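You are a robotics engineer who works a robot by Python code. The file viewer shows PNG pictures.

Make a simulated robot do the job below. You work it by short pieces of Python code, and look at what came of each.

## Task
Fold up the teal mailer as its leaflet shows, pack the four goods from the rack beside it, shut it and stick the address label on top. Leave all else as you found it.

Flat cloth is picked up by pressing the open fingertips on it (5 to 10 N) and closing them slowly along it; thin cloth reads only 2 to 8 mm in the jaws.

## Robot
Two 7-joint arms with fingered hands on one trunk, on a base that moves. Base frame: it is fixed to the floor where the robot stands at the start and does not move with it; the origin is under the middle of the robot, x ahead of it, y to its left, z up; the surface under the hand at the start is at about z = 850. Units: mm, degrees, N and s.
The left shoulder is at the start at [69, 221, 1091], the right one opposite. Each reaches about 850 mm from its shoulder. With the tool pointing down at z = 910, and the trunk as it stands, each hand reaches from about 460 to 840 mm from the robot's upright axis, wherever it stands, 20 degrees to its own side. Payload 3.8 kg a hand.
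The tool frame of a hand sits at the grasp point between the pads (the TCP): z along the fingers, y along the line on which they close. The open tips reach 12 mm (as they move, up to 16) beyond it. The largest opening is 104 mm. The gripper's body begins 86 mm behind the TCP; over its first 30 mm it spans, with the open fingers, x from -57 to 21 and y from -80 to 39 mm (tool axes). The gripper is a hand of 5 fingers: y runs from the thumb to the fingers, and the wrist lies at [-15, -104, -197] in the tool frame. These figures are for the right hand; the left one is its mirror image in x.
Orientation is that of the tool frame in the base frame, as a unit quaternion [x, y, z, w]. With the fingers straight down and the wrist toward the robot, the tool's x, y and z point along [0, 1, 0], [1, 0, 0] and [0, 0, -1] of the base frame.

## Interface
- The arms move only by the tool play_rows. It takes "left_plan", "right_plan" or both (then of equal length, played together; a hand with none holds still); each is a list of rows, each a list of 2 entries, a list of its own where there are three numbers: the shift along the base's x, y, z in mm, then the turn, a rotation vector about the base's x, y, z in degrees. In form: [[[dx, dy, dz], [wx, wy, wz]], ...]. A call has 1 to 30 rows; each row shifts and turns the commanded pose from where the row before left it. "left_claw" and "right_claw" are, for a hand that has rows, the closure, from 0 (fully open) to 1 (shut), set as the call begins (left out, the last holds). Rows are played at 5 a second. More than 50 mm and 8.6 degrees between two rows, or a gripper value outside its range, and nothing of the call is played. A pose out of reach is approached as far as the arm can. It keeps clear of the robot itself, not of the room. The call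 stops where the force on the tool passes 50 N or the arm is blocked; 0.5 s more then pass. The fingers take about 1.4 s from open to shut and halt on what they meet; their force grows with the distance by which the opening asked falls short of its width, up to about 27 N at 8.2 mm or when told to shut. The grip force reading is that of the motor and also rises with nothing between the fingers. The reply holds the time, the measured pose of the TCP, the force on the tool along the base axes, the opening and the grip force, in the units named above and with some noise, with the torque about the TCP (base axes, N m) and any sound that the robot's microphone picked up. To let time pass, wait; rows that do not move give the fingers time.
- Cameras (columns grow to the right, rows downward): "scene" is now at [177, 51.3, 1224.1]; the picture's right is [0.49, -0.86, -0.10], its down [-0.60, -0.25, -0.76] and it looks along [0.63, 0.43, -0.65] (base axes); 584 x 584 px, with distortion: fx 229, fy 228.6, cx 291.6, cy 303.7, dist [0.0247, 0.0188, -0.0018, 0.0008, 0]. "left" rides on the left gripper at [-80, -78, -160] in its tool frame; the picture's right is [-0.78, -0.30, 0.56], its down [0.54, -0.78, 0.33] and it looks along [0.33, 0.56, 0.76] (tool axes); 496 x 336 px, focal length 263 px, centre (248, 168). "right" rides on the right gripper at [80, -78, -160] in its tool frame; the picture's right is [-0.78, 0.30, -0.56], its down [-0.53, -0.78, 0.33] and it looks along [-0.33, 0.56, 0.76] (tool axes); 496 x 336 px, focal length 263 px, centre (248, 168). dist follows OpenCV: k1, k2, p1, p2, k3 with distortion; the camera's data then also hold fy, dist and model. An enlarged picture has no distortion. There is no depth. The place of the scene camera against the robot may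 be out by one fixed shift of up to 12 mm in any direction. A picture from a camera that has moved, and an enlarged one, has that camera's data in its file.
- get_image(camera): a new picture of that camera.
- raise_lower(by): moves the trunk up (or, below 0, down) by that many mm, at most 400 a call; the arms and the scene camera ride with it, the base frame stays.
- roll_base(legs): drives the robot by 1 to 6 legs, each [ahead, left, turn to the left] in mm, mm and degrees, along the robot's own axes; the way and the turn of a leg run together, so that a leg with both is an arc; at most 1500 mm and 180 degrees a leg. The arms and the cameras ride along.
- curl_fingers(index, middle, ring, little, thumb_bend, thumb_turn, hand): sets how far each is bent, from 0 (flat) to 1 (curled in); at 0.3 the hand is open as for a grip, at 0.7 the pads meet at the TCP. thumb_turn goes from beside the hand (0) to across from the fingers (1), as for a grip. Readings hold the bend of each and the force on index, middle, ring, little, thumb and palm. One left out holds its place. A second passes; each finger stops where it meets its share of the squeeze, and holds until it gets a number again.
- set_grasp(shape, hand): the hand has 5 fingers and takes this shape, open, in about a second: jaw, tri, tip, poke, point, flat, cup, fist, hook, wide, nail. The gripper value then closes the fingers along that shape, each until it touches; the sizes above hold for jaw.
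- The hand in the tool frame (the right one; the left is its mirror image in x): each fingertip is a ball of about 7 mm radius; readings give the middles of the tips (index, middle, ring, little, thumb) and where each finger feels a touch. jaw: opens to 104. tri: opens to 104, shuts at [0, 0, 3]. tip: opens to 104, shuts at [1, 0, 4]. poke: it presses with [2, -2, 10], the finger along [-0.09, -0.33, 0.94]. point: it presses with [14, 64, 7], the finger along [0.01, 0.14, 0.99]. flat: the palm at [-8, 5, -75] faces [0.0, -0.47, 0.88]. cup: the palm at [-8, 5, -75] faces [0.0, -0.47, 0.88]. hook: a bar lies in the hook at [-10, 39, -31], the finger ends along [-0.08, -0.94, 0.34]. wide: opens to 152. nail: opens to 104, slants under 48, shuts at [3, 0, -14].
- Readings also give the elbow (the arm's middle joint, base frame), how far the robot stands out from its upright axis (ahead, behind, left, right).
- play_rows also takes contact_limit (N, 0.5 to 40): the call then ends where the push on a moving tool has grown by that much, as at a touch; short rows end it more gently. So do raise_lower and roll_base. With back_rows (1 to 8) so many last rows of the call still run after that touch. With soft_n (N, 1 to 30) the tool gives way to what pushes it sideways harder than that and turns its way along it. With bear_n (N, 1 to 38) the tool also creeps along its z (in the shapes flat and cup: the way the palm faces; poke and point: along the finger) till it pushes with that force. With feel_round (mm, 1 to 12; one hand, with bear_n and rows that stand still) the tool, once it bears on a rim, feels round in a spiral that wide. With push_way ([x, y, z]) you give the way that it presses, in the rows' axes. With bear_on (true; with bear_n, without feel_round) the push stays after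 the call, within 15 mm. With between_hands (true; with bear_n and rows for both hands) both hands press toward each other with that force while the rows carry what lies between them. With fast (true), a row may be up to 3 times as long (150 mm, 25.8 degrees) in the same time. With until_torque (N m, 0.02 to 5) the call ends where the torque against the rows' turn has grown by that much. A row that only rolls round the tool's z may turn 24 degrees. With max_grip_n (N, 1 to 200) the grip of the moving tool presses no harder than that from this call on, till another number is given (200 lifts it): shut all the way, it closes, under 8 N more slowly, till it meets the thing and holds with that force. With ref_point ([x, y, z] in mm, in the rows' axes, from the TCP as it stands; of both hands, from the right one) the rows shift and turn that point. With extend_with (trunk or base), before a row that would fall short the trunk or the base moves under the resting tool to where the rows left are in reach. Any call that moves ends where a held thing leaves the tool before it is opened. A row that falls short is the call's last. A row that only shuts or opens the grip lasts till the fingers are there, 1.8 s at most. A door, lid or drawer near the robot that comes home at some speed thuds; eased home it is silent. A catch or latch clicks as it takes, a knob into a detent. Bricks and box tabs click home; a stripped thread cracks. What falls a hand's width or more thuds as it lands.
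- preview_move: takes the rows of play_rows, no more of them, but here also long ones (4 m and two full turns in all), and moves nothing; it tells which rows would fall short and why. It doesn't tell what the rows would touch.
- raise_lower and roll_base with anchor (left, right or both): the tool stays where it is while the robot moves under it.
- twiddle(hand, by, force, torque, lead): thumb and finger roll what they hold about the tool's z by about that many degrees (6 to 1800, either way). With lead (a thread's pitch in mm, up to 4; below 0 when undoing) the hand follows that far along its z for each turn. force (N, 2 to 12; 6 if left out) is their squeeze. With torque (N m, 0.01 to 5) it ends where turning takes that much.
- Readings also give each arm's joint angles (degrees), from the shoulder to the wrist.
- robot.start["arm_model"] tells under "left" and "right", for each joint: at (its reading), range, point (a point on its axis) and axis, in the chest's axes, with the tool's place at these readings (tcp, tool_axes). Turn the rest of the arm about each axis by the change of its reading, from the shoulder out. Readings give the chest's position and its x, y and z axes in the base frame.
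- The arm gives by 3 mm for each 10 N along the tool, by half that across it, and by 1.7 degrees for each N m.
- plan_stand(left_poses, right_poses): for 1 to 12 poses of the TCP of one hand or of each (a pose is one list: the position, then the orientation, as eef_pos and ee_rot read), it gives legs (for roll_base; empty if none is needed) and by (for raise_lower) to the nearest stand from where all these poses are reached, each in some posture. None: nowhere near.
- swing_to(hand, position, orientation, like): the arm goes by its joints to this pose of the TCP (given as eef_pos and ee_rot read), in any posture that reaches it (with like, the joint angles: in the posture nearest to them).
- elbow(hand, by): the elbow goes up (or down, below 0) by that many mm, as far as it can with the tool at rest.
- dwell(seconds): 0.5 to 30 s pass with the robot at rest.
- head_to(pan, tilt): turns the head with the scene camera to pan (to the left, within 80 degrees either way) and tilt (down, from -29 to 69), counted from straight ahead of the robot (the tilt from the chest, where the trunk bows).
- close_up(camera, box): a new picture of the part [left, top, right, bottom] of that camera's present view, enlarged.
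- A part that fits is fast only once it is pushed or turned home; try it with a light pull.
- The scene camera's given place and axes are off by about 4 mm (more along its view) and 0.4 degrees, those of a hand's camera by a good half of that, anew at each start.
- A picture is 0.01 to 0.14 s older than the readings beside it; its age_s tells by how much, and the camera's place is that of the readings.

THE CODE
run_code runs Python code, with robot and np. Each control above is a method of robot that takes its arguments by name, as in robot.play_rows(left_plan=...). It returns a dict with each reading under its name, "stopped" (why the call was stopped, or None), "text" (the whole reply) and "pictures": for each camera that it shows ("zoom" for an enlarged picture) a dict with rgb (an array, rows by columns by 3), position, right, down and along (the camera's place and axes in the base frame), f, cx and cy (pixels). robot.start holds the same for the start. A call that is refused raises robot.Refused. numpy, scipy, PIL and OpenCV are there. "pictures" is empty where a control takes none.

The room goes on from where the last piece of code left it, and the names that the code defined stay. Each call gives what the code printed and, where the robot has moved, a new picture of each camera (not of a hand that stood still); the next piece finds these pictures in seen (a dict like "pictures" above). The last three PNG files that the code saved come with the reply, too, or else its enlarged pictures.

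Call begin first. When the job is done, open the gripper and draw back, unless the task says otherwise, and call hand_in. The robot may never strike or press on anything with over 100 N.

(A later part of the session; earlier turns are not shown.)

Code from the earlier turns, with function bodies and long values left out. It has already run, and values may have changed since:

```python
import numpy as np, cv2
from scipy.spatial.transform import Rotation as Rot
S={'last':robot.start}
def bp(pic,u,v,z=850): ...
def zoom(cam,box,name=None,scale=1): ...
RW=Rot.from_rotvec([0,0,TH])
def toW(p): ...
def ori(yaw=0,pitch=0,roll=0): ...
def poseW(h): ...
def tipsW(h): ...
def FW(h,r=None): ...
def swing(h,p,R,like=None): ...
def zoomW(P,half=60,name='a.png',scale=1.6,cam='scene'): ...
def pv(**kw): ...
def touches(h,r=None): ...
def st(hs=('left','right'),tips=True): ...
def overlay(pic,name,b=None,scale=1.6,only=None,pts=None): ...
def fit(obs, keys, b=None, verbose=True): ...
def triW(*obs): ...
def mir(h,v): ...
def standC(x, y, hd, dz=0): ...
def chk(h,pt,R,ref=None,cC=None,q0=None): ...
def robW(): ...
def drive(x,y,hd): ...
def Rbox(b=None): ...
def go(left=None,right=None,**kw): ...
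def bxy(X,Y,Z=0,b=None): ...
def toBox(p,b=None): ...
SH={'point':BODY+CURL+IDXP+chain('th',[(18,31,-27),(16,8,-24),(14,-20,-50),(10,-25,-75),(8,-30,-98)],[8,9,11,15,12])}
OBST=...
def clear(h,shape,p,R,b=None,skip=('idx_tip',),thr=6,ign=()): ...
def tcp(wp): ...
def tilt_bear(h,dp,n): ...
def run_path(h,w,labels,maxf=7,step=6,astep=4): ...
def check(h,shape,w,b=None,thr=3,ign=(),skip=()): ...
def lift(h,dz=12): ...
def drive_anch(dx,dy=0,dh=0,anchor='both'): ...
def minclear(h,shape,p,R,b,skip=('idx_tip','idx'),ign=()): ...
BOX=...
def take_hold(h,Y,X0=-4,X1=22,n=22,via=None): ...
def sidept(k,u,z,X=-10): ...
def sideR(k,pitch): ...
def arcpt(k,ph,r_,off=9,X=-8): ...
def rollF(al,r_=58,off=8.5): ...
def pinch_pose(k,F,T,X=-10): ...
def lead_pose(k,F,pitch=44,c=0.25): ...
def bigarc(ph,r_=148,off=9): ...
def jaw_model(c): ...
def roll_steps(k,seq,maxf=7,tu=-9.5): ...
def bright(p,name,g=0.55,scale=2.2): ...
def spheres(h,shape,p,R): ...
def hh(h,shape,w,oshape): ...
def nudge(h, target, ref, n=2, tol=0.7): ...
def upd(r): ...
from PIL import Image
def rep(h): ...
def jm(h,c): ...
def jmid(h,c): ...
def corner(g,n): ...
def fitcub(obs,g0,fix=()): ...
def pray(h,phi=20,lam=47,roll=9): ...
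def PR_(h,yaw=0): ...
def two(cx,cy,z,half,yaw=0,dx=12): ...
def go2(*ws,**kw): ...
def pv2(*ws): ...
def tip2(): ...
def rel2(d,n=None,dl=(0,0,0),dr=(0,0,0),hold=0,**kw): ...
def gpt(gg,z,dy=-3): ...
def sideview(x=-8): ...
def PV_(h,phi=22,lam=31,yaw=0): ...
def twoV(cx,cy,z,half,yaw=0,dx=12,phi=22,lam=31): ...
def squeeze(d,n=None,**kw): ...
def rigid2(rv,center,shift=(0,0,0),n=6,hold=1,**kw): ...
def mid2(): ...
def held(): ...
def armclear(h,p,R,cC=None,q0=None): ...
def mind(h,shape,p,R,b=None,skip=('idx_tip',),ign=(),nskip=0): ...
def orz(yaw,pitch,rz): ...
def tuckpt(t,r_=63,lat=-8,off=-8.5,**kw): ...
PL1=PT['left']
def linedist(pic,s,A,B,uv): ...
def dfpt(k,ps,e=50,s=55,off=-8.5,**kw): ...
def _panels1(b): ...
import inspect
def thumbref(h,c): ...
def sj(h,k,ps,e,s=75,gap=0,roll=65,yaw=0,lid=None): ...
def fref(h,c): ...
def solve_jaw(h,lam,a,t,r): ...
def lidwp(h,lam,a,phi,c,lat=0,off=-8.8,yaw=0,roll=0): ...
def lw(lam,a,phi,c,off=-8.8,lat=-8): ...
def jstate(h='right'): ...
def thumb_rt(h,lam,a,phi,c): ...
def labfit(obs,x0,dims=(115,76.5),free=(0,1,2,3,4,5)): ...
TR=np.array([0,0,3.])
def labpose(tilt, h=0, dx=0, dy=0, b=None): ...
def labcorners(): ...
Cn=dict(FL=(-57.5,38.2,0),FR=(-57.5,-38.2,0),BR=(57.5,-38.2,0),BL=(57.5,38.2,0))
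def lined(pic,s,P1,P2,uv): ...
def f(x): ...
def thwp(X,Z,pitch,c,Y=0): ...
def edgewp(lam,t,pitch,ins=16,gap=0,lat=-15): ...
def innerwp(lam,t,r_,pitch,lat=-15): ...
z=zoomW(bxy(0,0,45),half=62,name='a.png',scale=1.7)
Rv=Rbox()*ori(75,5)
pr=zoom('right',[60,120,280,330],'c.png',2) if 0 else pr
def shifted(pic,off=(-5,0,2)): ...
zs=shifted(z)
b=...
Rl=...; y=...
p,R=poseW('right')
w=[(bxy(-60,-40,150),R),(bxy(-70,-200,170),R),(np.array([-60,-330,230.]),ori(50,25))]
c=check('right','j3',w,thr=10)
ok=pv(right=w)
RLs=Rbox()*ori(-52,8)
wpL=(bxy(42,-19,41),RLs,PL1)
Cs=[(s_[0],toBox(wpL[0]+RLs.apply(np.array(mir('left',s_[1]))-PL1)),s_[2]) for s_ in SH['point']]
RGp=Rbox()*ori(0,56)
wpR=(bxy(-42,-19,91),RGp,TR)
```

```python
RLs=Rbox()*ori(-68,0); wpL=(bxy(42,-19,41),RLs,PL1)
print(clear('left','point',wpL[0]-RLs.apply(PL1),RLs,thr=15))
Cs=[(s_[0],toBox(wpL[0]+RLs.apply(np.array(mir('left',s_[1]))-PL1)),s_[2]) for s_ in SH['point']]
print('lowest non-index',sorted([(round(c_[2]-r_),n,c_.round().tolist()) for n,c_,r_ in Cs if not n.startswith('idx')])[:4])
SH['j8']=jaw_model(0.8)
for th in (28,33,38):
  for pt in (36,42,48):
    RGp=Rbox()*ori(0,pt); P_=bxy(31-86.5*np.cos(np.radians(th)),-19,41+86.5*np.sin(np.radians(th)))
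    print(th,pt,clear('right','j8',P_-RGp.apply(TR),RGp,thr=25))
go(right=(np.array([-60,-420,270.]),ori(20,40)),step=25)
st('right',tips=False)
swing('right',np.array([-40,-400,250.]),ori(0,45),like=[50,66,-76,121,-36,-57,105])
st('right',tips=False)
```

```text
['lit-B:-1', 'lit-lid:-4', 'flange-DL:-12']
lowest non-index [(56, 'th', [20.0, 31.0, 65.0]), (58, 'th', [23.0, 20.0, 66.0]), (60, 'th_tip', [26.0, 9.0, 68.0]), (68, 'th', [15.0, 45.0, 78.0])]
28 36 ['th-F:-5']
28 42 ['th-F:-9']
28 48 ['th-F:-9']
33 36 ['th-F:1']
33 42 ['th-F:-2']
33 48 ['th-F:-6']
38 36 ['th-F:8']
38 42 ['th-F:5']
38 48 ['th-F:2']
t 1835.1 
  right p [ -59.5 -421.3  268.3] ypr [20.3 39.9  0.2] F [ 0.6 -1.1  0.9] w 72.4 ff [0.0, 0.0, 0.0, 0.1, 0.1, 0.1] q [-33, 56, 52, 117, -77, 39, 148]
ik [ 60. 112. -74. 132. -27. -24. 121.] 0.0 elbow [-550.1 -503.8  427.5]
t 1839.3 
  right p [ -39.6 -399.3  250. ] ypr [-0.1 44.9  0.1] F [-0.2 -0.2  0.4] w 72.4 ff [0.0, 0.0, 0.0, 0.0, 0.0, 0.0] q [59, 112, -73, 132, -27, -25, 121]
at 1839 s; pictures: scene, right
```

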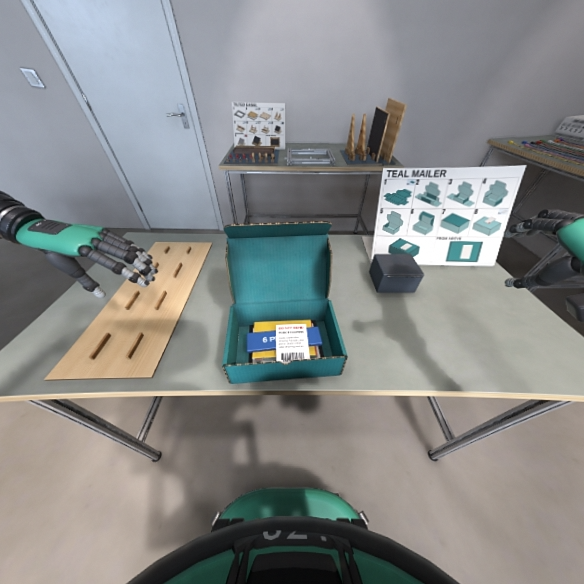

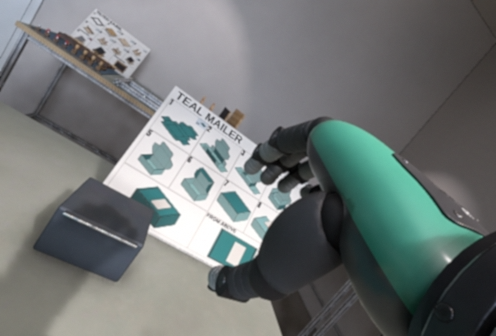

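```python
def minclear(h,shape,p,R):
    o=clear(h,shape,p,R,thr=60); o=[s for s in o if not s.split(':')[0].endswith('base') and 'table' not in s]
    return min([(float(s.split(':')[1]),s) for s in o]) if o else (60,'')
def labdist(C_,r_,th):
    Rl_=Rot.from_euler('y',th,degrees=True); L_=Rl_.inv().apply(np.array([toBox(c) for c in C_])-[31,-19,41])
    d=np.linalg.norm(np.maximum(np.maximum(np.array([-100,-39,0])-L_,L_-np.array([16,39,0])),0),axis=1)-r_; return d
SH['tri8']=[s for s in jaw_model(0.8) if not s[0].startswith(('ring','lit'))]
RGp=Rbox()*ori(0,36); P_=bxy(31-86.5*np.cos(np.radians(35)),-19,41+86.5*np.sin(np.radians(35)))
C2,r2,n2=spheres('right','j8',P_-RGp.apply(TR),RGp)
res=[]
for Yp in (-19,-8,2):
  for yaw in (-40,-48,-56,-64,-72,-80):
    for pt in (-8,0,8,16):
      for ro in (-10,0,10,20):
        R_=Rbox()*ori(yaw,pt,ro); p_=bxy(42,Yp,41)-R_.apply(PL1)
        C1,r1,n1=spheres('left','point',p_,R_); m=np.array([not n.startswith('idx') for n in n1])
        ld=labdist(C1[m],r1[m],38).min()
        hd=(np.linalg.norm(C1[:,None]-C2[None],axis=2)-r1[:,None]-r2[None]).min()
        if min(ld,hd)<6: continue
        mc=minclear('left','point',p_,R_); res.append((min(ld,hd-5,mc[0]),Yp,yaw,pt,ro,round(ld),round(hd),mc[1]))
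for r_ in sorted(res,reverse=True)[:10]: print(r_)
```

```text
(10.0, 2, -80, -8, 20, 12, 37, 'lit-lid:10')
(10.0, -8, -80, -8, 20, 10, 30, 'lit-lid:10')
(np.float64(9.679762769433555), -19, -80, -8, 20, 10, 24, 'lit-lid:10')
(np.float64(8.757904280551497), 2, -72, -8, 20, 9, 31, 'lit-lid:16')
(np.float64(8.422786087231422), 2, -56, -8, 10, 8, 30, 'palm-DL:16')
(np.float64(8.04269573413788), -8, -64, -8, 10, 8, 34, 'lit-lid:11')
(np.float64(7.8830461937472585), -8, -72, -8, 20, 8, 24, 'lit-lid:16')
(7.0, 2, -64, -8, 10, 10, 40, 'palm-DL:7')
(np.float64(6.651557839326491), 2, -72, 0, 20, 7, 37, 'palm-DL:10')
(np.float64(6.595533858361218), -19, -72, -8, 20, 7, 18, 'lit-lid:16')
at 1839 s; pictures: none, as the robot has not moved
```

```python
upd(robot.set_grasp(shape='point',hand='left'))
RLs=Rbox()*ori(-72,-8,18)
wl=[(bxy(-60,190,190),Rbox()*ori(-72,10,8),PL1),(bxy(-25,10,140),RLs,PL1),(bxy(20,-8,90),RLs,PL1),(bxy(41,-8,62),RLs,PL1)]
c=check('left','point',wl,thr=8); ok=pv(left=wl+[(bxy(42,-8,40),RLs,PL1)])
if ok and all(v[0]>4 for v in c.values()):
    go(left=wl[:3],step=20); r=go(left=wl[3],step=6,contact_limit=2); rep('left'); st('left',tips=False)
    print([toBox(t).round().tolist() for t in tipsW('left')])
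    pl=robot.get_image(camera='left')['pictures']['left']
    pts=[y[:3]+Rl.apply(v) for v in Cn.values()]
    overlay(pl,'c.png',scale=2,only=['B'],pts=pts)
    z=zoomW(bxy(0,0,60),half=62,name='a.png',scale=1.6)
```

```text
CHK 34 {}
PV 14 rows: every row is in reach
[-0.  -0.2  0.2] w 96.1 [0.0, 0.1, 0.0, 0.0, 0.0, 0.0] {} | [0.5 0.2 0.2]
t 1849.2 
  left p [-50.5  76.1  75. ] ypr [-66.7  -8.1  18.2] F [-0.  -0.2  0.2] w 96.1 ff [0.0, 0.1, 0.0, 0.0, 0.0, 0.0] q [45, 38, -51, 114, -133, 75, 164]
[[41.0, -8.0, 62.0], [26.0, 51.0, 133.0], [39.0, 56.0, 143.0], [48.0, 57.0, 150.0], [21.0, 15.0, 91.0]]
at 1849 s; pictures: scene, left, c.png, a.png
```

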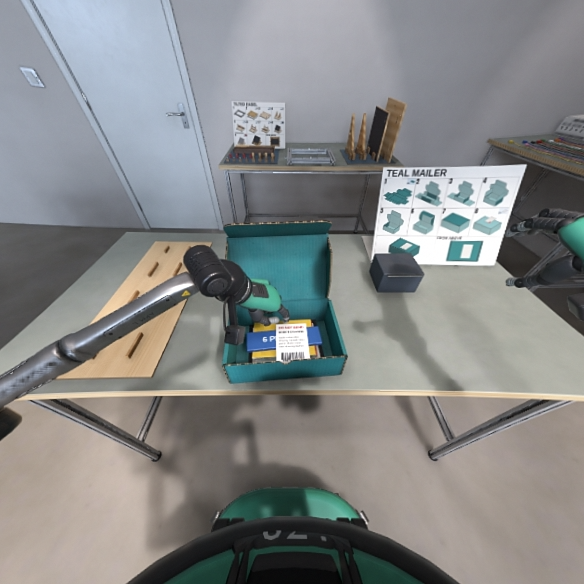

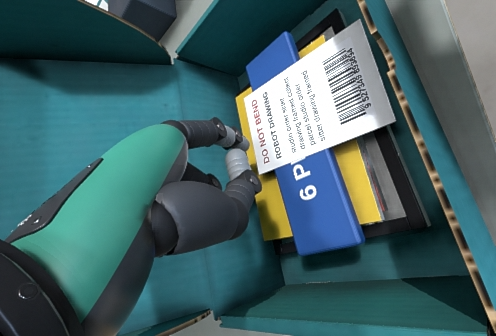

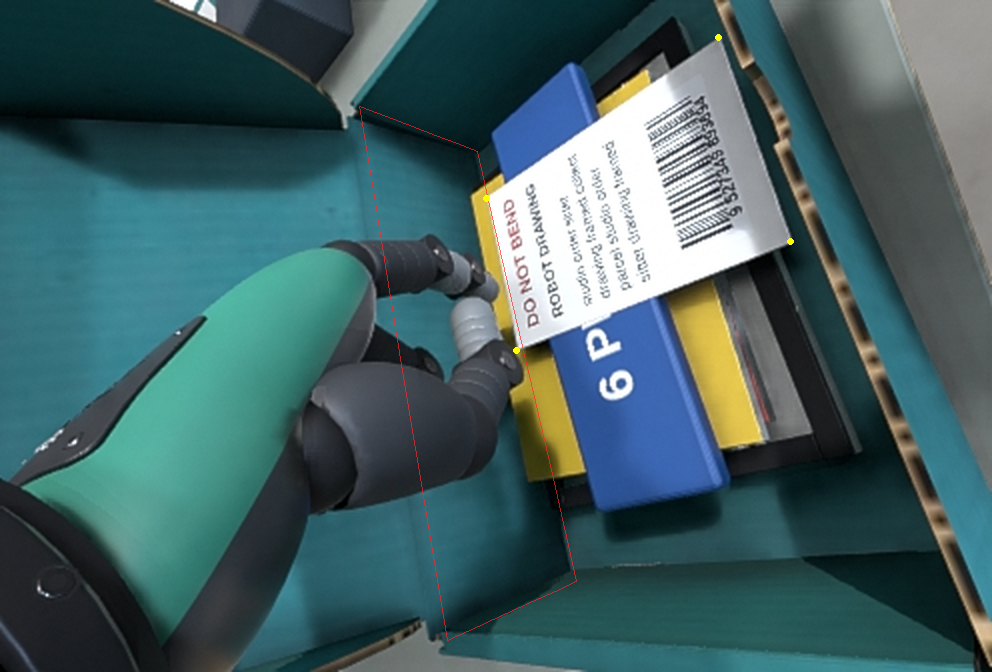

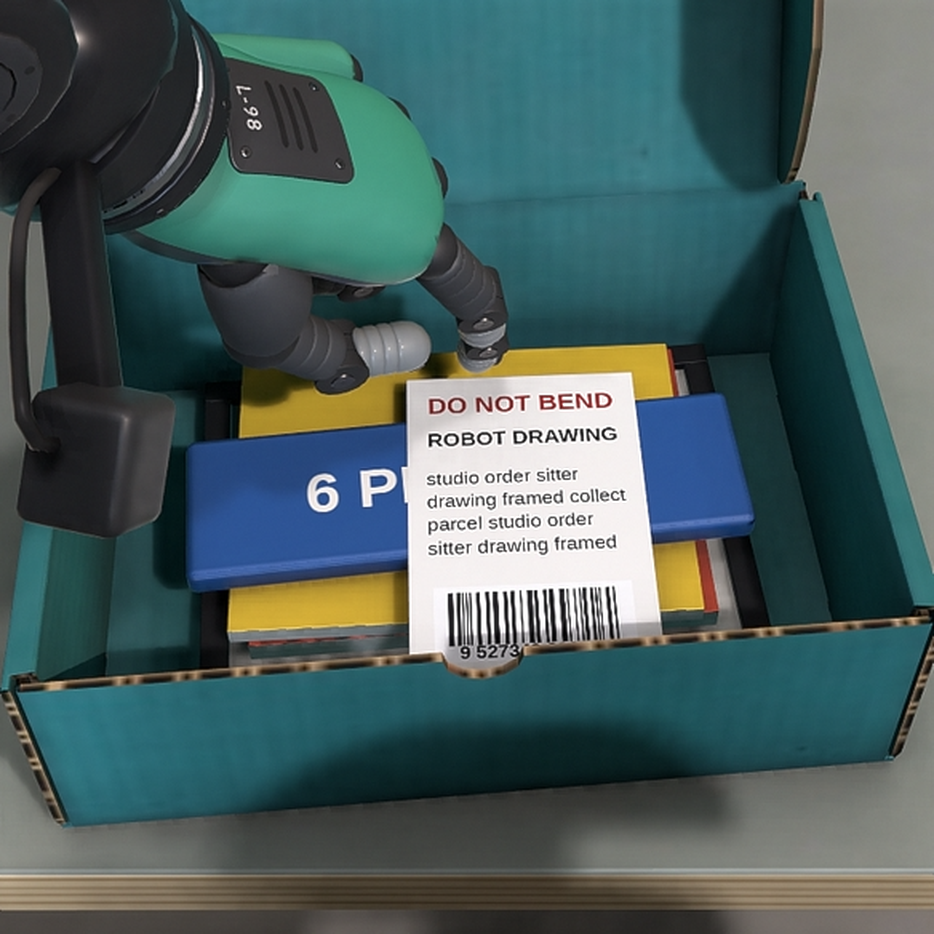

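```python
go(left=(bxy(41,-8,54),RLs,PL1),step=2)
ims=[]
for Z in [51,49.5,48,46.8]:
    r=go(left=(bxy(41,-8,Z),RLs,PL1),step=0.5,hold=1); print(Z,toBox(tipsW('left')[0]).round(1),r['left_finger forces'])
    pl=robot.get_image(camera='left')['pictures']['left']; ims.append(pl['rgb'][:260,200:])
    if sum(r['left_finger forces'])>0.8: break
Image.fromarray(np.concatenate(ims,1)).resize((400*len(ims),351)).save('c.png')
z=zoomW(bxy(0,0,60),half=62,name='a.png',scale=1.6)
```

```text
51 [39.4 -8.8 50.9] [0.0, 0.1, 0.0, 0.0, 0.0, 0.0]
49.5 [39.5 -8.3 49. ] [0.1, 0.0, 0.0, 0.0, 0.0, 0.0]
48 [40.5 -8.  48.5] [0.1, 0.0, 0.0, 0.0, 0.0, 0.0]
46.8 [41.5 -8.4 46.8] [1.8, 0.0, 0.0, 0.1, 0.0, 0.1]
at 1856 s; pictures: scene, left, c.png, a.png
```

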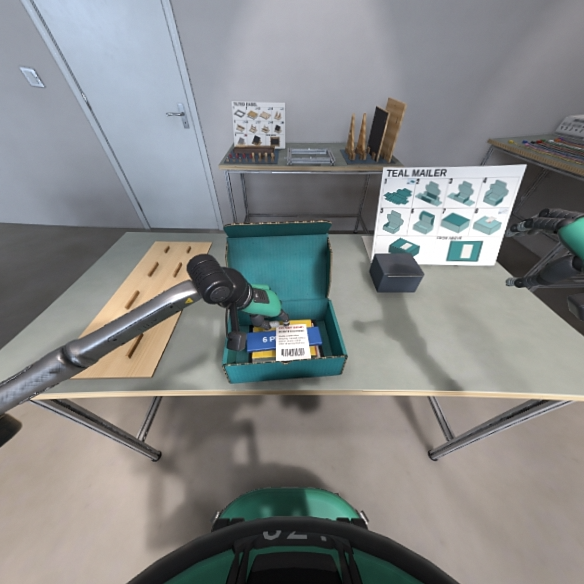

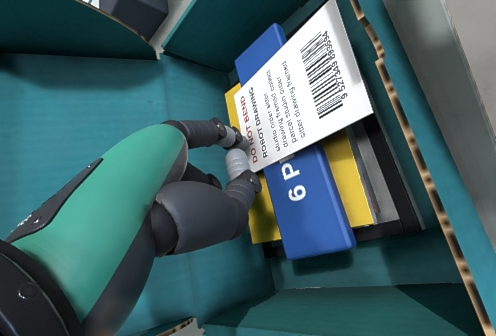

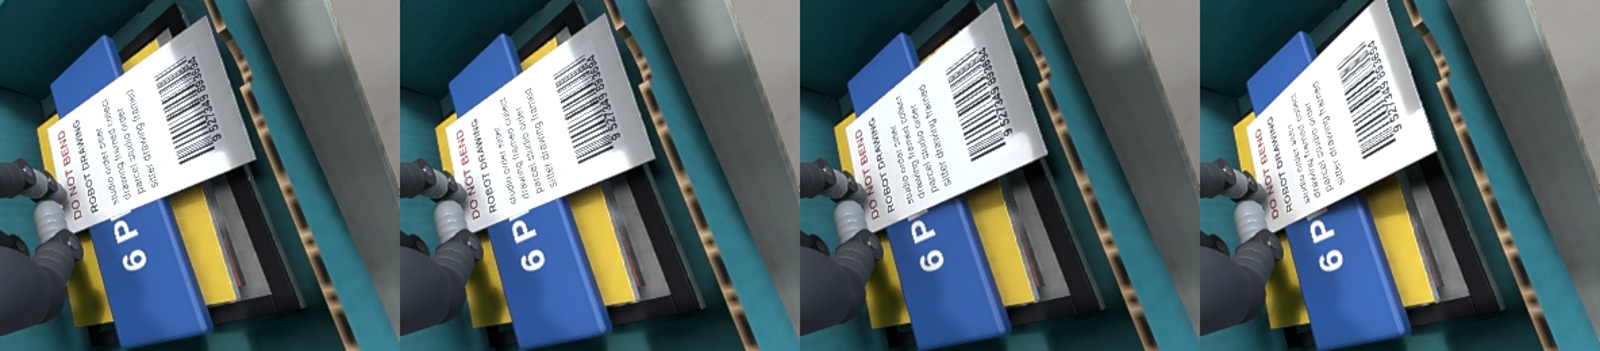

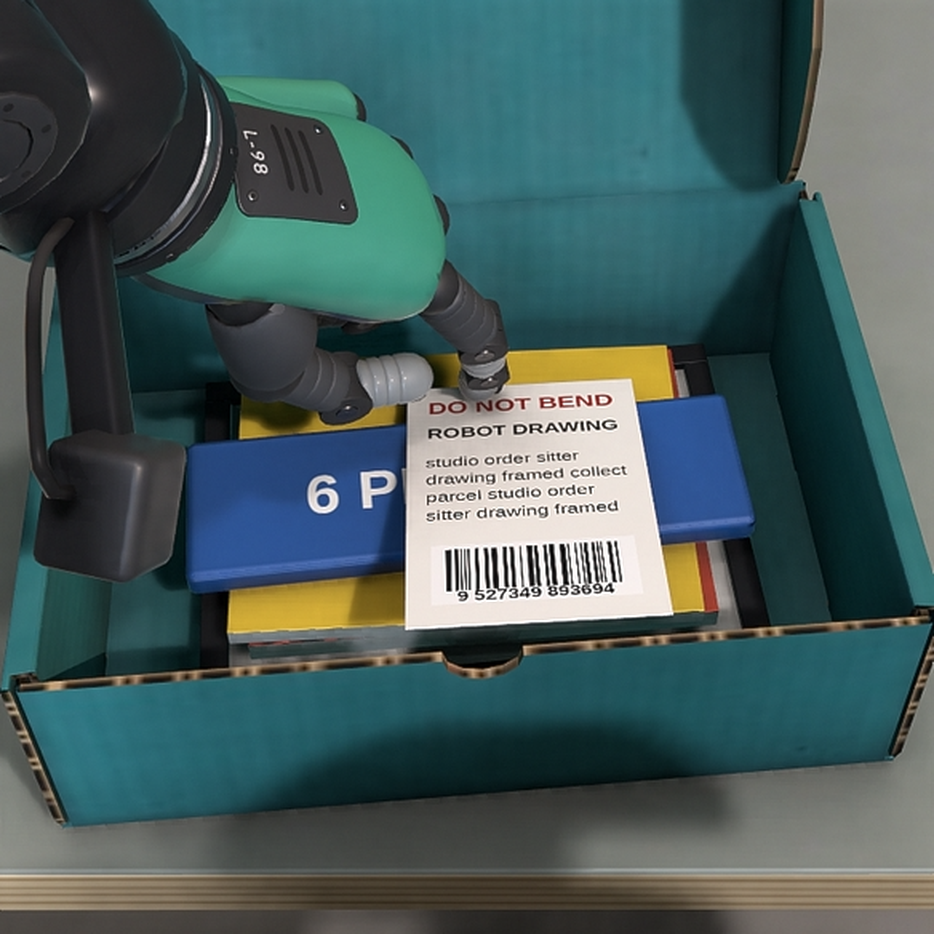

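```python
for i in range(3):
    r=upd(robot.dwell(seconds=0.5)); print(r['left_finger forces'],FW('left'),{k:toBox(v).round(1).tolist() for k,v in touches('left').items()})
pl=robot.get_image(camera='left')['pictures']['left']
Image.fromarray(pl['rgb']).resize((992,672),Image.LANCZOS).save('c.png')
y,Rl=labfit([(pl,1,dict(FL=(374,113),BL=(253,171))),(shifted(z),1.6,dict(FL=(405,629),FR=(672,615),BR=(632,379)))],[-88,-1,50,3,15,0])
print({k:toBox(y[:3]+Rl.apply(v)).round(1).tolist() for k,v in Cn.items()})
```

```text
[0.0, 0.0, 0.0, 0.1, 0.1, 0.0] [-0.4 -0.7  0. ] {}
[0.0, 0.0, 0.1, 0.1, 0.1, 0.0] [ 0.1 -0.  -0.1] {}
[0.0, 0.0, 0.0, 0.0, 0.0, 0.0] [-0.5 -0.3  0.8] {}
label [-88.7  -0.9  54.2   2.5  15.7  -3.2] res [-13.  -4.   0.   2.  -3.   7.  -1.  -0.   1.   0.]
{'FL': [-64.8, 21.7, 67.7], 'FR': [-67.1, -54.6, 71.8], 'BR': [43.5, -59.7, 40.7], 'BL': [45.8, 16.5, 36.6]}
at 1860 s; pictures: scene, c.png
```

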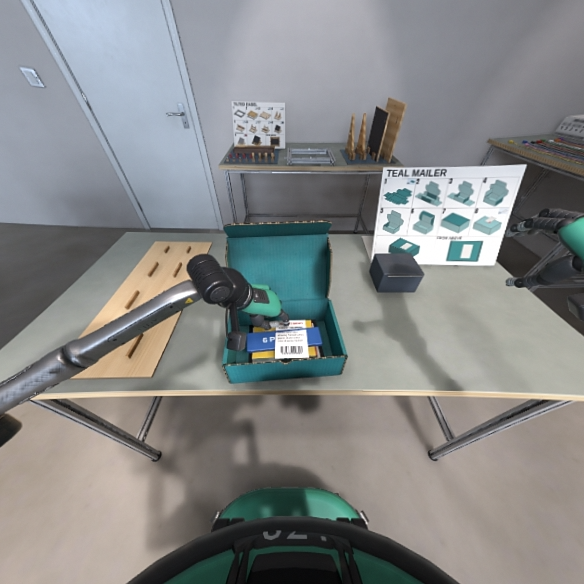

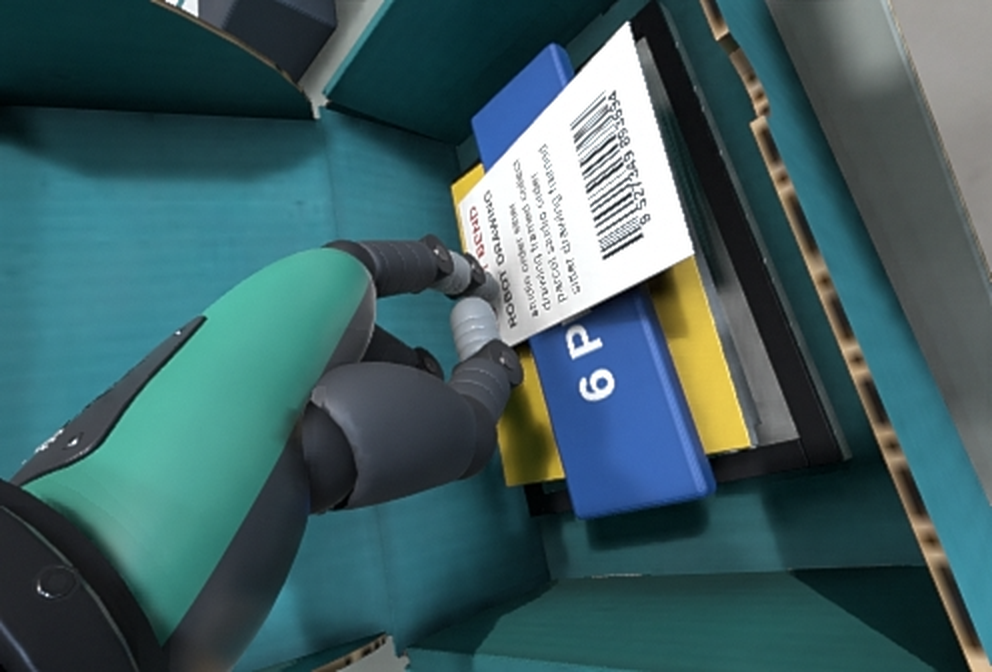

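```python
a_=robot.get_image(camera='left')['pictures']['left']
r=upd(robot.dwell(seconds=1.5)); print(r['left_finger forces'],toBox(tipsW('left')[0]))
pl=robot.get_image(camera='left')['pictures']['left']
Image.fromarray(np.concatenate([a_['rgb'][:280,200:440],pl['rgb'][:280,200:440]],1)).resize((1200,700),Image.LANCZOS).save('c.png')
z=zoomW(bxy(10,-10,50),half=42,name='a.png',scale=1.6)
```

```text
[1.3, 0.0, 0.0, 0.0, 0.0, 0.0] [42.1 -9.3 46.4]
at 1862 s; pictures: scene, left, c.png, a.png
```

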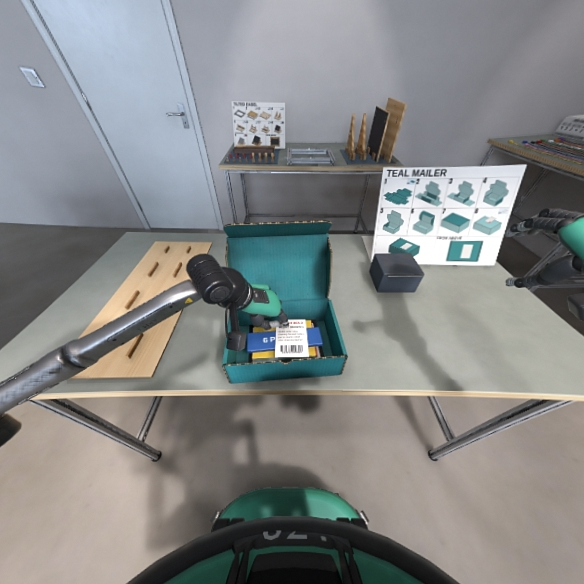

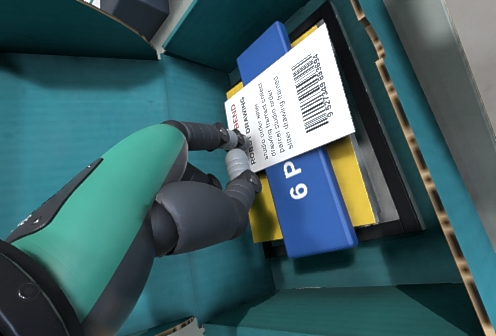

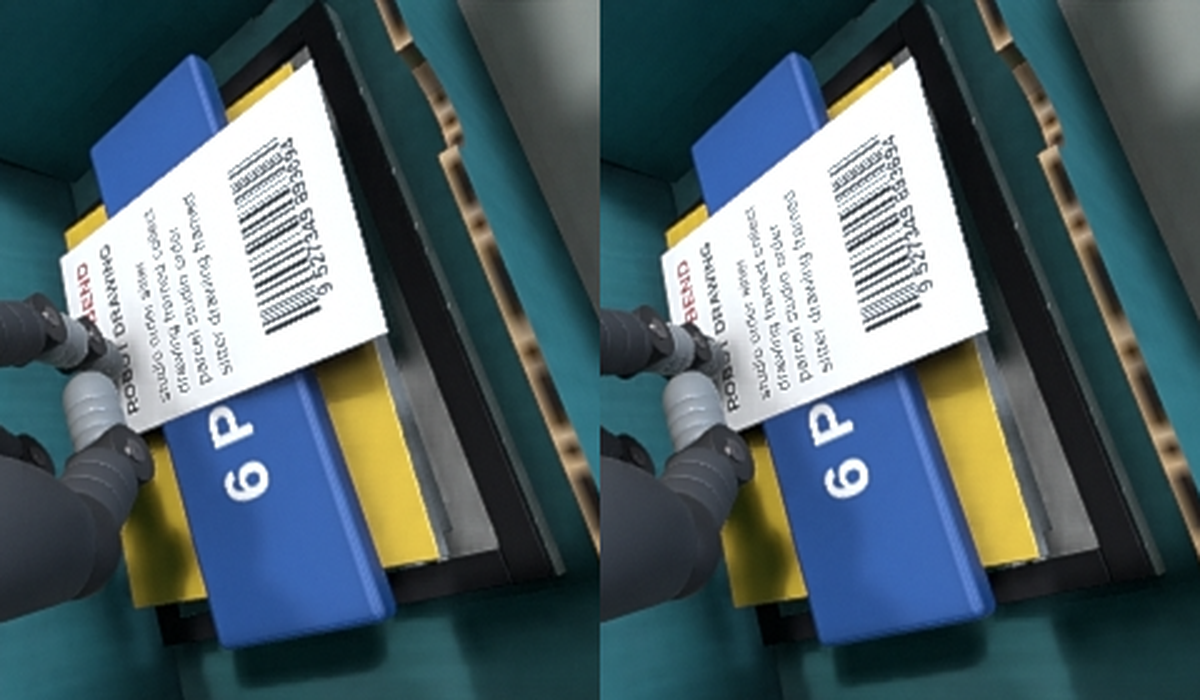

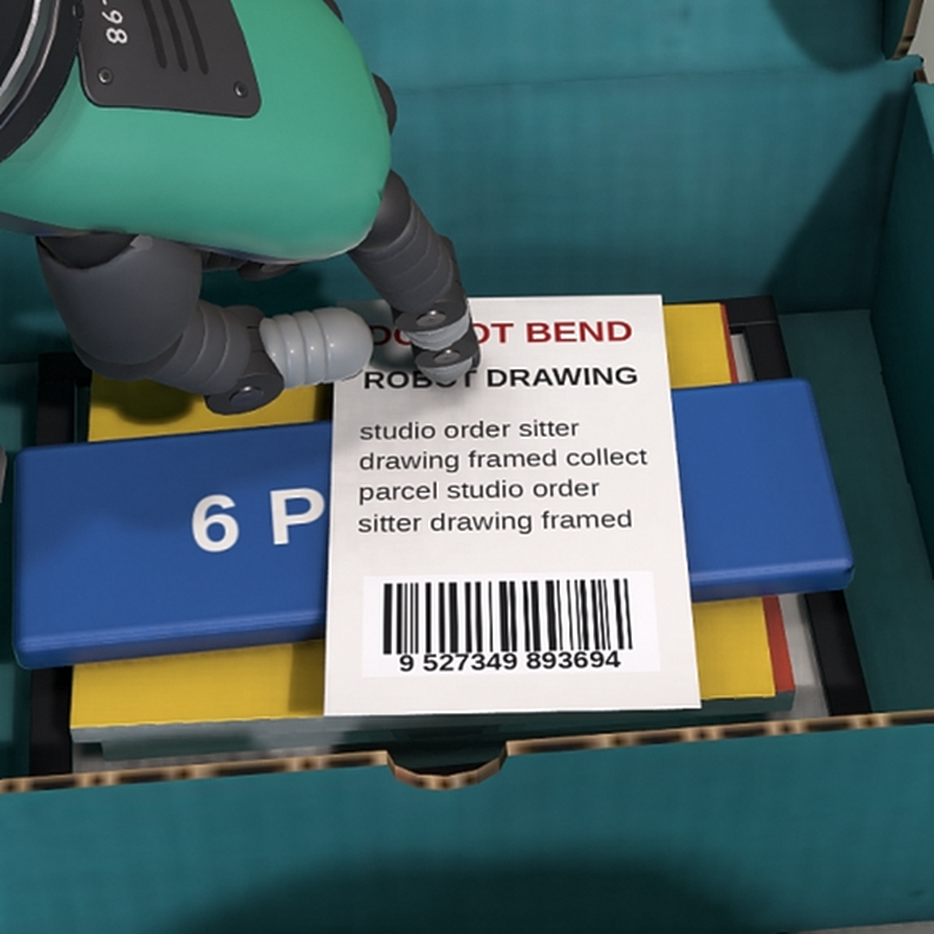

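```python
y,Rl=labfit([(pl,1,dict(FL=(355,132),FR=(327,22),BR=(224,101))),(shifted(z),1.6,dict(FL=(324,715),FR=(701,708),BR=(662,294),BL=(333,300)))],[-65,-1,45,1,8,0])
print({k:toBox(y[:3]+Rl.apply(v)).round(1).tolist() for k,v in Cn.items()})
for k,(a_,b_) in dict(tinBR=((236,60),(806,379)),tinFR=((277,22),(852,570)),pcFL=((374,223),(70,728))).items():
    P_,res=triW((pl,1,*a_),(shifted(z),1.6,*b_)); print(k,toBox(P_).round(1),res)
for i in range(4):
    r=upd(robot.dwell(seconds=0.5)); print(r['left_finger forces'],FW('left'),{k:toBox(v).round(1).tolist() for k,v in touches('left').items()})
```

```text
label [-73.5   1.2  44.2   1.8   3.2   0.4] res [-1. -2. -3. -0.  0.  2. -1.  1. -0.  1. -2.  0.  2. -1.]
{'FL': [-50.3, 23.2, 47.7], 'FR': [-54.9, -53.0, 47.1], 'BR': [59.7, -59.9, 40.7], 'BL': [64.3, 16.4, 41.3]}
tinBR [ 32.1 -89.9  40.8] [0.3 0.3]
tinFR [-17.5 -91.9  37.2] [0.4 0.4]
pcFL [-35.9  76.9  26.9] [0.1 0.1]
[0.9, 0.0, 0.1, 0.0, 0.0, 0.0] [0.4 0.6 0.8] {'idx': [39.6, -15.6, 40.4]}
[1.1, 0.1, 0.1, 0.0, 0.0, 0.1] [-0.3 -0.8  1.7] {'idx': [39.7, -15.0, 40.2]}
[1.2, 0.1, 0.0, 0.1, 0.1, 0.0] [-0.3  0.1  0.6] {'idx': [40.7, -13.5, 39.6]}
[1.0, 0.0, 0.0, 0.1, 0.0, 0.0] [ 0.8 -0.3  0.9] {'idx': [40.9, -14.2, 40.1]}
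at 1864 s; pictures: scene, left
```

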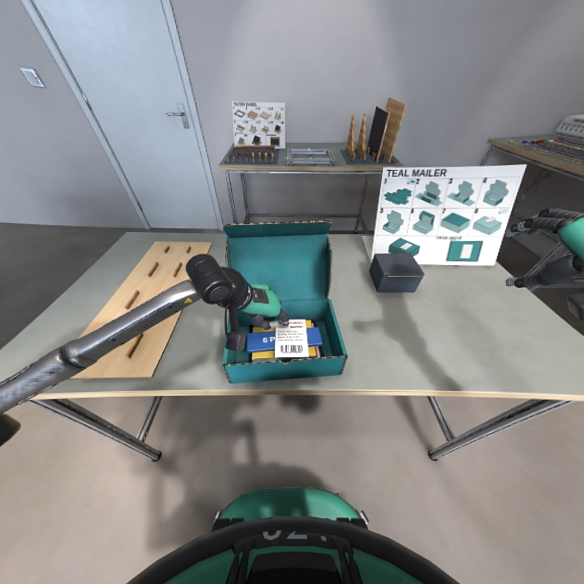

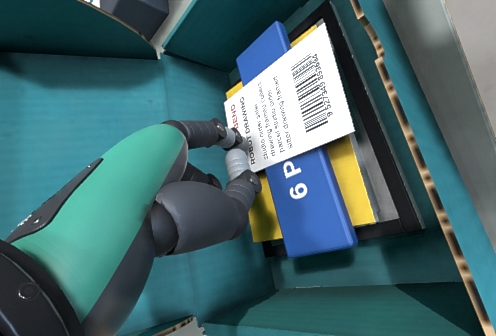

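```python
for Z in [48,50,53,58,66]:
    r=go(left=(bxy(41,-8,Z),RLs,PL1),step=1 if Z<55 else 3,hold=1); print(Z,toBox(tipsW('left')[0]).round(1),r['left_finger forces'])
pl=robot.get_image(camera='left')['pictures']['left']
Image.fromarray(pl['rgb']).resize((992,672),Image.LANCZOS).save('c.png')
z=zoomW(bxy(10,-10,50),half=42,name='a.png',scale=1.6)
upd(robot.set_grasp(shape='tri',hand='right')); p,R=poseW('right'); go(right=(p,R),right_claw=0.85,hold=6)
pr=zoom('right',[190,150,430,313],'d.png',2); print(S['last']['right_fingertips'])
```

```text
48 [41.1 -7.  49.3] [0.1, 0.0, 0.0, 0.0, 0.0, 0.0]
50 [40.3 -7.5 50.5] [0.0, 0.0, 0.0, 0.0, 0.0, 0.0]
53 [40.3 -7.2 53.4] [0.0, 0.1, 0.0, 0.0, 0.0, 0.1]
58 [40.6 -8.  58. ] [0.0, 0.1, 0.0, 0.0, 0.0, 0.0]
66 [39.2 -8.9 65.1] [0.0, 0.1, 0.0, 0.0, 0.1, 0.0]
[[8.2, 15.4, 4.5], [-8.5, 14.9, 3.9], [-25.4, -7.3, -54.9], [-35.1, -7.9, -61.9], [-0.2, -15.8, 3.1]]
at 1872 s; pictures: scene, right, left, c.png, a.png, d.png
```

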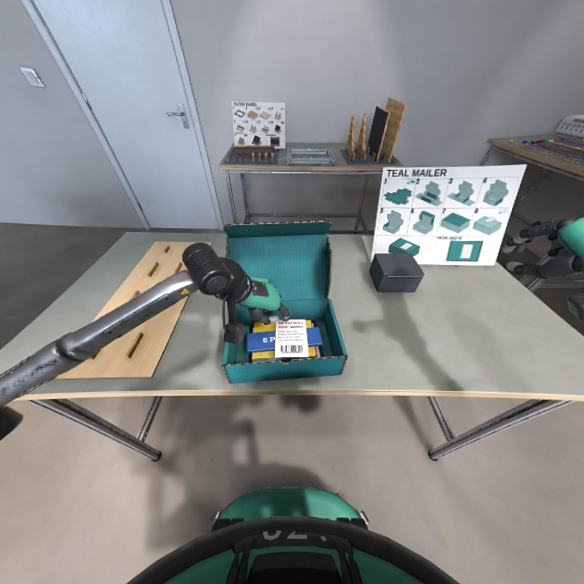

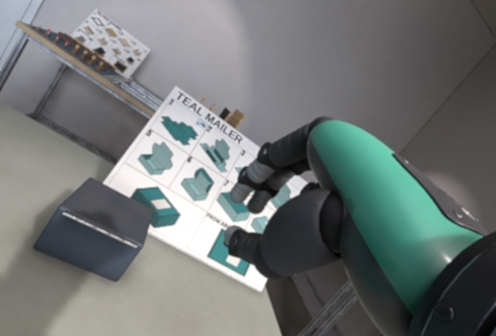

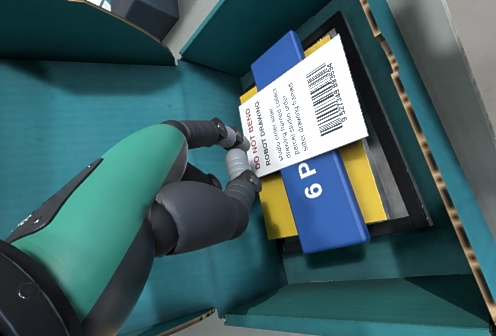

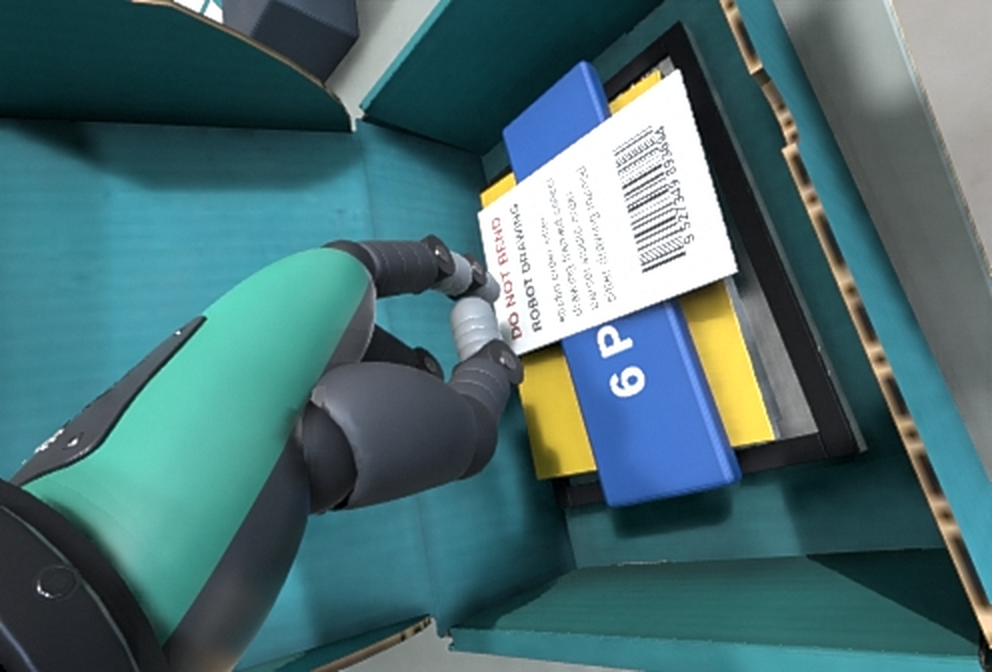

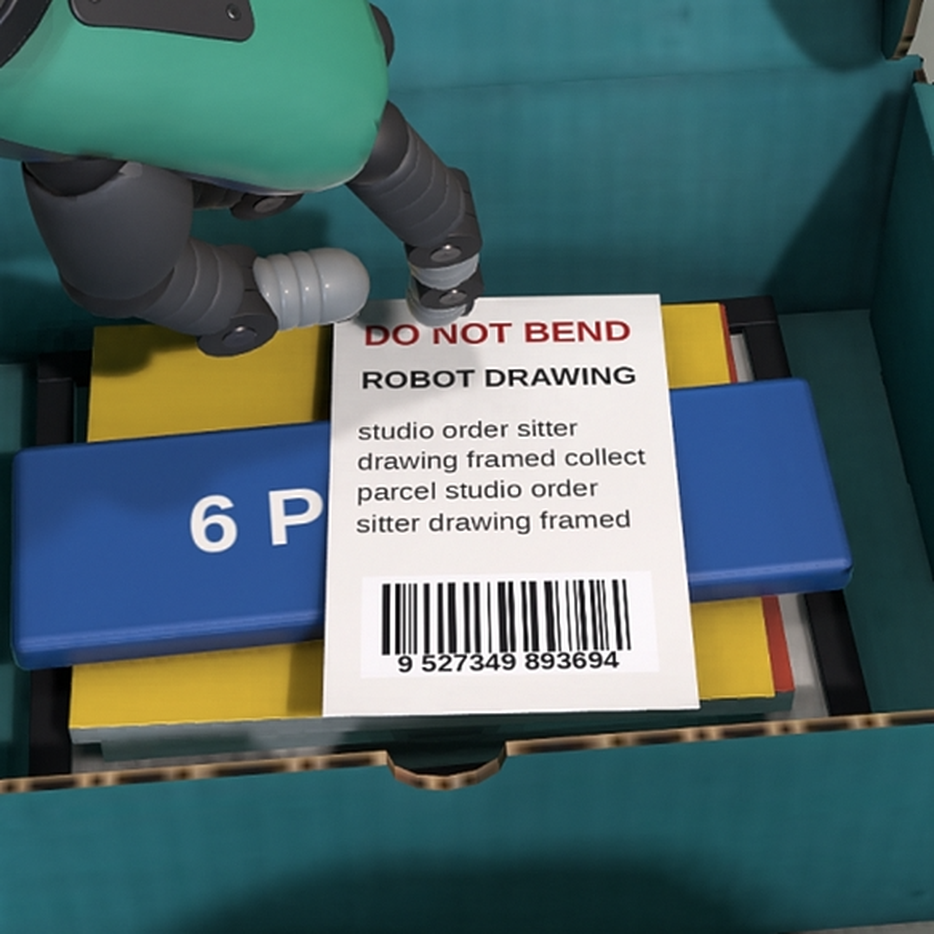

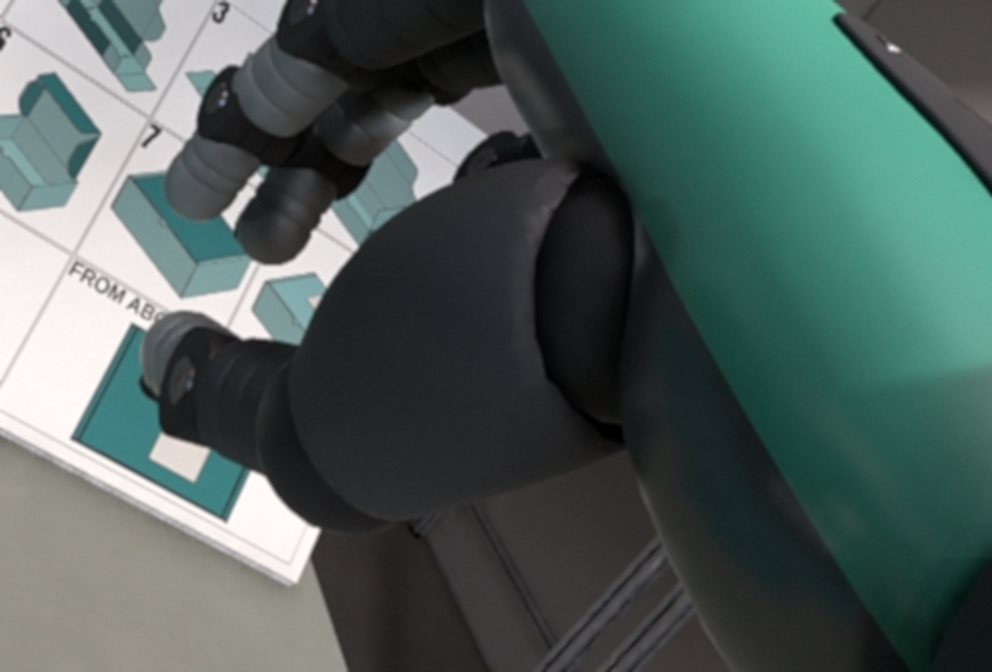

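```python
y,Rl=labfit([(pl,2,dict(FL=(736,271),FR=(680,70),BR=(478,212),BL=(520,354))),(shifted(z),1.6,dict(FL=(323,716),FR=(699,708),BR=(660,294),BL=(331,300)))],[-73,1,44,2,3,0])
print({k:toBox(y[:3]+Rl.apply(v)).round(1).tolist() for k,v in Cn.items()})
for k,(a_,b_) in dict(tinBR=((504,131),(806,379)),tinFR=((584,62),(851,568)),tinBL=((610,505),(14,451)),tinFL=((733,478),(16,650)),pcFL=((774,438),(68,728))).items():
    P_,res=triW((pl,2,*a_),(shifted(z),1.6,*b_)); print(k,toBox(P_).round(1),res)
zoom('left',[250,90,400,192],'c.png',2)
```

```text
label [-74.1   1.3  44.1   1.6   3.7  -0.6] res [ -1.   2.  -5.  -2.  -0.   4. -16.   8.  -2.   4.   1.   1.   0.   3.   4.   5.]
{'FL': [-50.9, 23.5, 47.5], 'FR': [-55.6, -52.7, 48.3], 'BR': [59.0, -59.8, 40.8], 'BL': [63.6, 16.4, 40.0]}
tinBR [ 29.5 -89.5  42.2] [0.9 0.9]
tinFR [-19.2 -91.2  38.9] [0.4 0.4]
tinBL [ 4.1 84.7 69.2] [1.1 1.1]
tinFL [-31.9  84.4  52.1] [0.5 0.5]
pcFL [-41.6  75.6  36.6] [0.4 0.4]
at 1872 s; pictures: c.png
```

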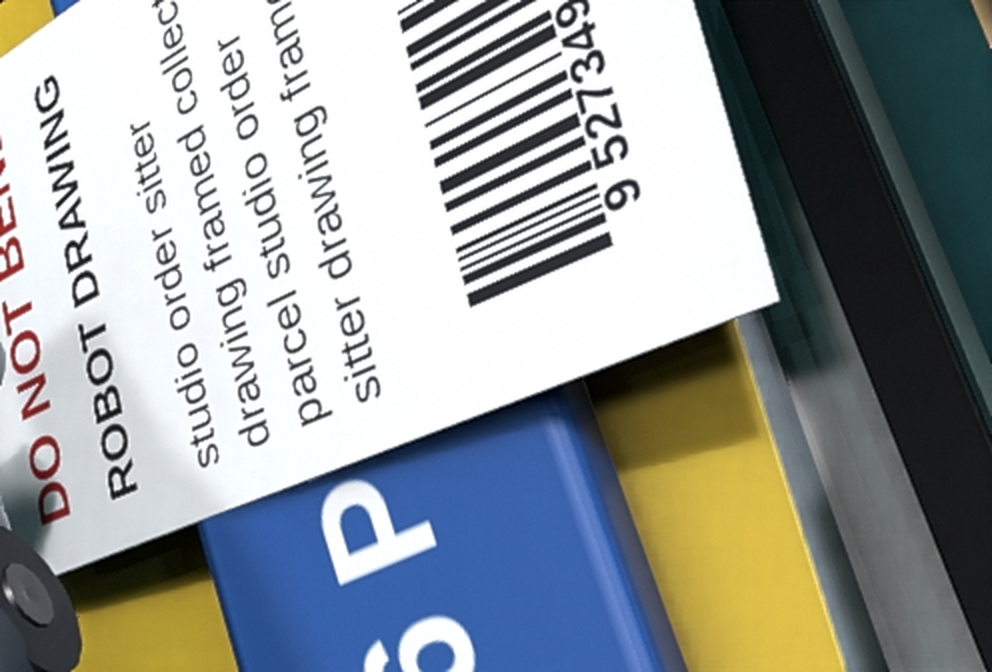

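```python
w=[(bxy(20,-8,100),RLs,PL1),(bxy(-25,10,150),RLs,PL1),(bxy(-20,230,200),Rbox()*ori(-60,10,0),PL1)]
if pv(left=w): go(left=w,step=20)
upd(robot.set_grasp(shape='jaw',hand='left'))
RT_=Rbox()*ori(2.5,0); PG=bxy(3,38,40)
for X in (-520,-580): print(chk('left',PG,RT_,cC=standC(X,0,0,125),q0=[61,37,-67,137,34,-92,81]))
drive(-580,0,0)
st('left',tips=False)
p,R=poseW('left'); print(p)
w=[(np.array([-60,300,240.]),ori(-20,10)),(bxy(-30,120,170),RT_),(bxy(3,38,120),RT_),(PG,RT_)]
SH['j4']=jaw_model(0.38); check('left','j4',w,thr=8); pv(left=w)
```

```text
PV 9 rows: every row is in reach
[56, 36, -77, 118, 23, -90, 83] e=0 elbow [-287.  371.  225.] wrist [-186.   58.  237.]
[59, 32, -75, 105, 26, -84, 77] e=0 elbow [-331.  353.  232.] wrist [-186.   58.  237.]
robot [-576.1    1.1    0.1]
t 1878.9 
  left p [-203.9  305.1  188. ] ypr [-54.9  10.2   0.3] F [-0.3  0.2 -0.3] w 102.0 ff [0.1, 0.0, 0.1, 0.0, 0.0, 0.1] q [37, 111, -44, 124, -38, 40, 119]
[-203.9  305.1  188. ]
CHK 45 {'ring-DL': (3.0, 33), 'lit-DL': (4.0, 35)}
PV 14 rows: left hand would fall short: row 6, 7, 8, 9, 10, 11, 12 (row 6: joint 2, 7 at its end (1 is at the shoulder); short by 20.0 mm and 3.0 degrees; another posture of the arm reaches the last pose; with extend_with the robot looks for a place from which the rows are in reach)
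at 1879 s; pictures: scene, right, left
```

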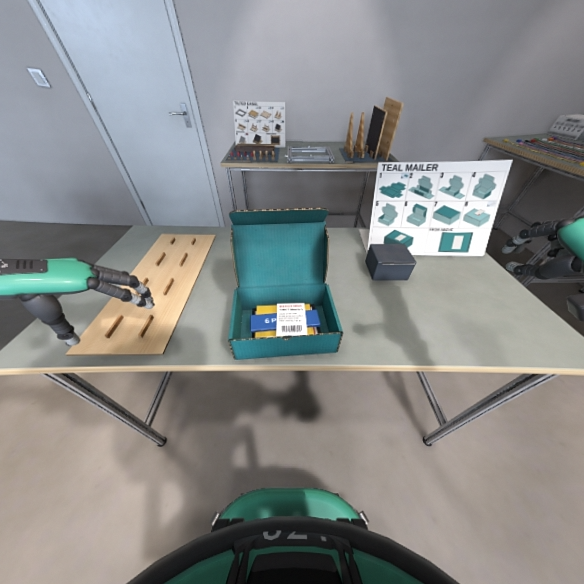

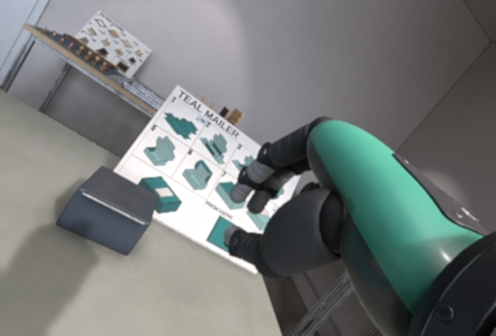

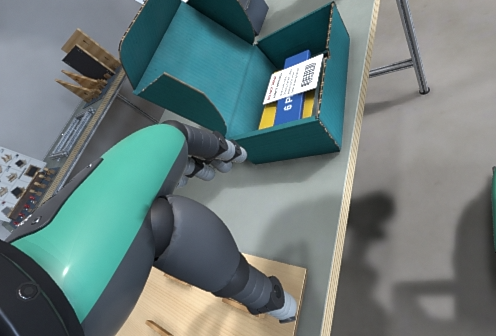

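```python
st()
print(robW())
pic=robot.get_image(camera='scene')['pictures']['scene']
Image.fromarray(pic['rgb']).resize((1168,1168),Image.LANCZOS).save('s.png')
z=zoomW(bxy(0,0,50),half=75,name='a.png',scale=1.8)
pl=robot.get_image(camera='left')['pictures']['left']
Image.fromarray(pl['rgb']).resize((992,672),Image.LANCZOS).save('l.png')
print(OBST)
```

```text
t 1878.9 
  left p [-203.9  305.1  188. ] ypr [-54.9  10.2   0.3] F [-0.3  0.2 -0.3] w 102.0 ff [0.1, 0.0, 0.1, 0.0, 0.0, 0.1] q [37, 111, -44, 124, -38, 40, 119]
     idx [-175.4  254.1  195.2] mid [-159.8  263.9  194.9] ring [-149.   273.7  198.9] lit [-139.1  287.3  215. ] thumb [-238.   353.2  175.5] touch {}
  right p [-100.5 -400.2  250. ] ypr [ 0.2 44.8 -0.1] F [-0.2  0.3  0.7] w 16.6 ff [0.0, 0.1, 0.0, 0.1, 0.0, 0.0] q [61, 112, -74, 132, -26, -24, 120]
     idx [ -86.5 -391.9  257.7] mid [ -87.2 -408.6  257.7] ring [-144.4 -425.6  283.8] lit [-149.7 -435.3  288.4] thumb [-109.6 -400.4  236.7] touch {}
(np.float64(-576.0663088174828), np.float64(1.0760649262491868), np.float64(0.08433944884222377))
{'disp': ((135, -392, 0), (243, -268, 76)), 'label': ((102, -371, 70), (140, -288, 78)), 'rack': ((-160, 312, 0), (425, 536, 21)), 'table': ((-180, -760, -22), (480, 760, 0))}
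at 1879 s; pictures: s.png, a.png, l.png
```

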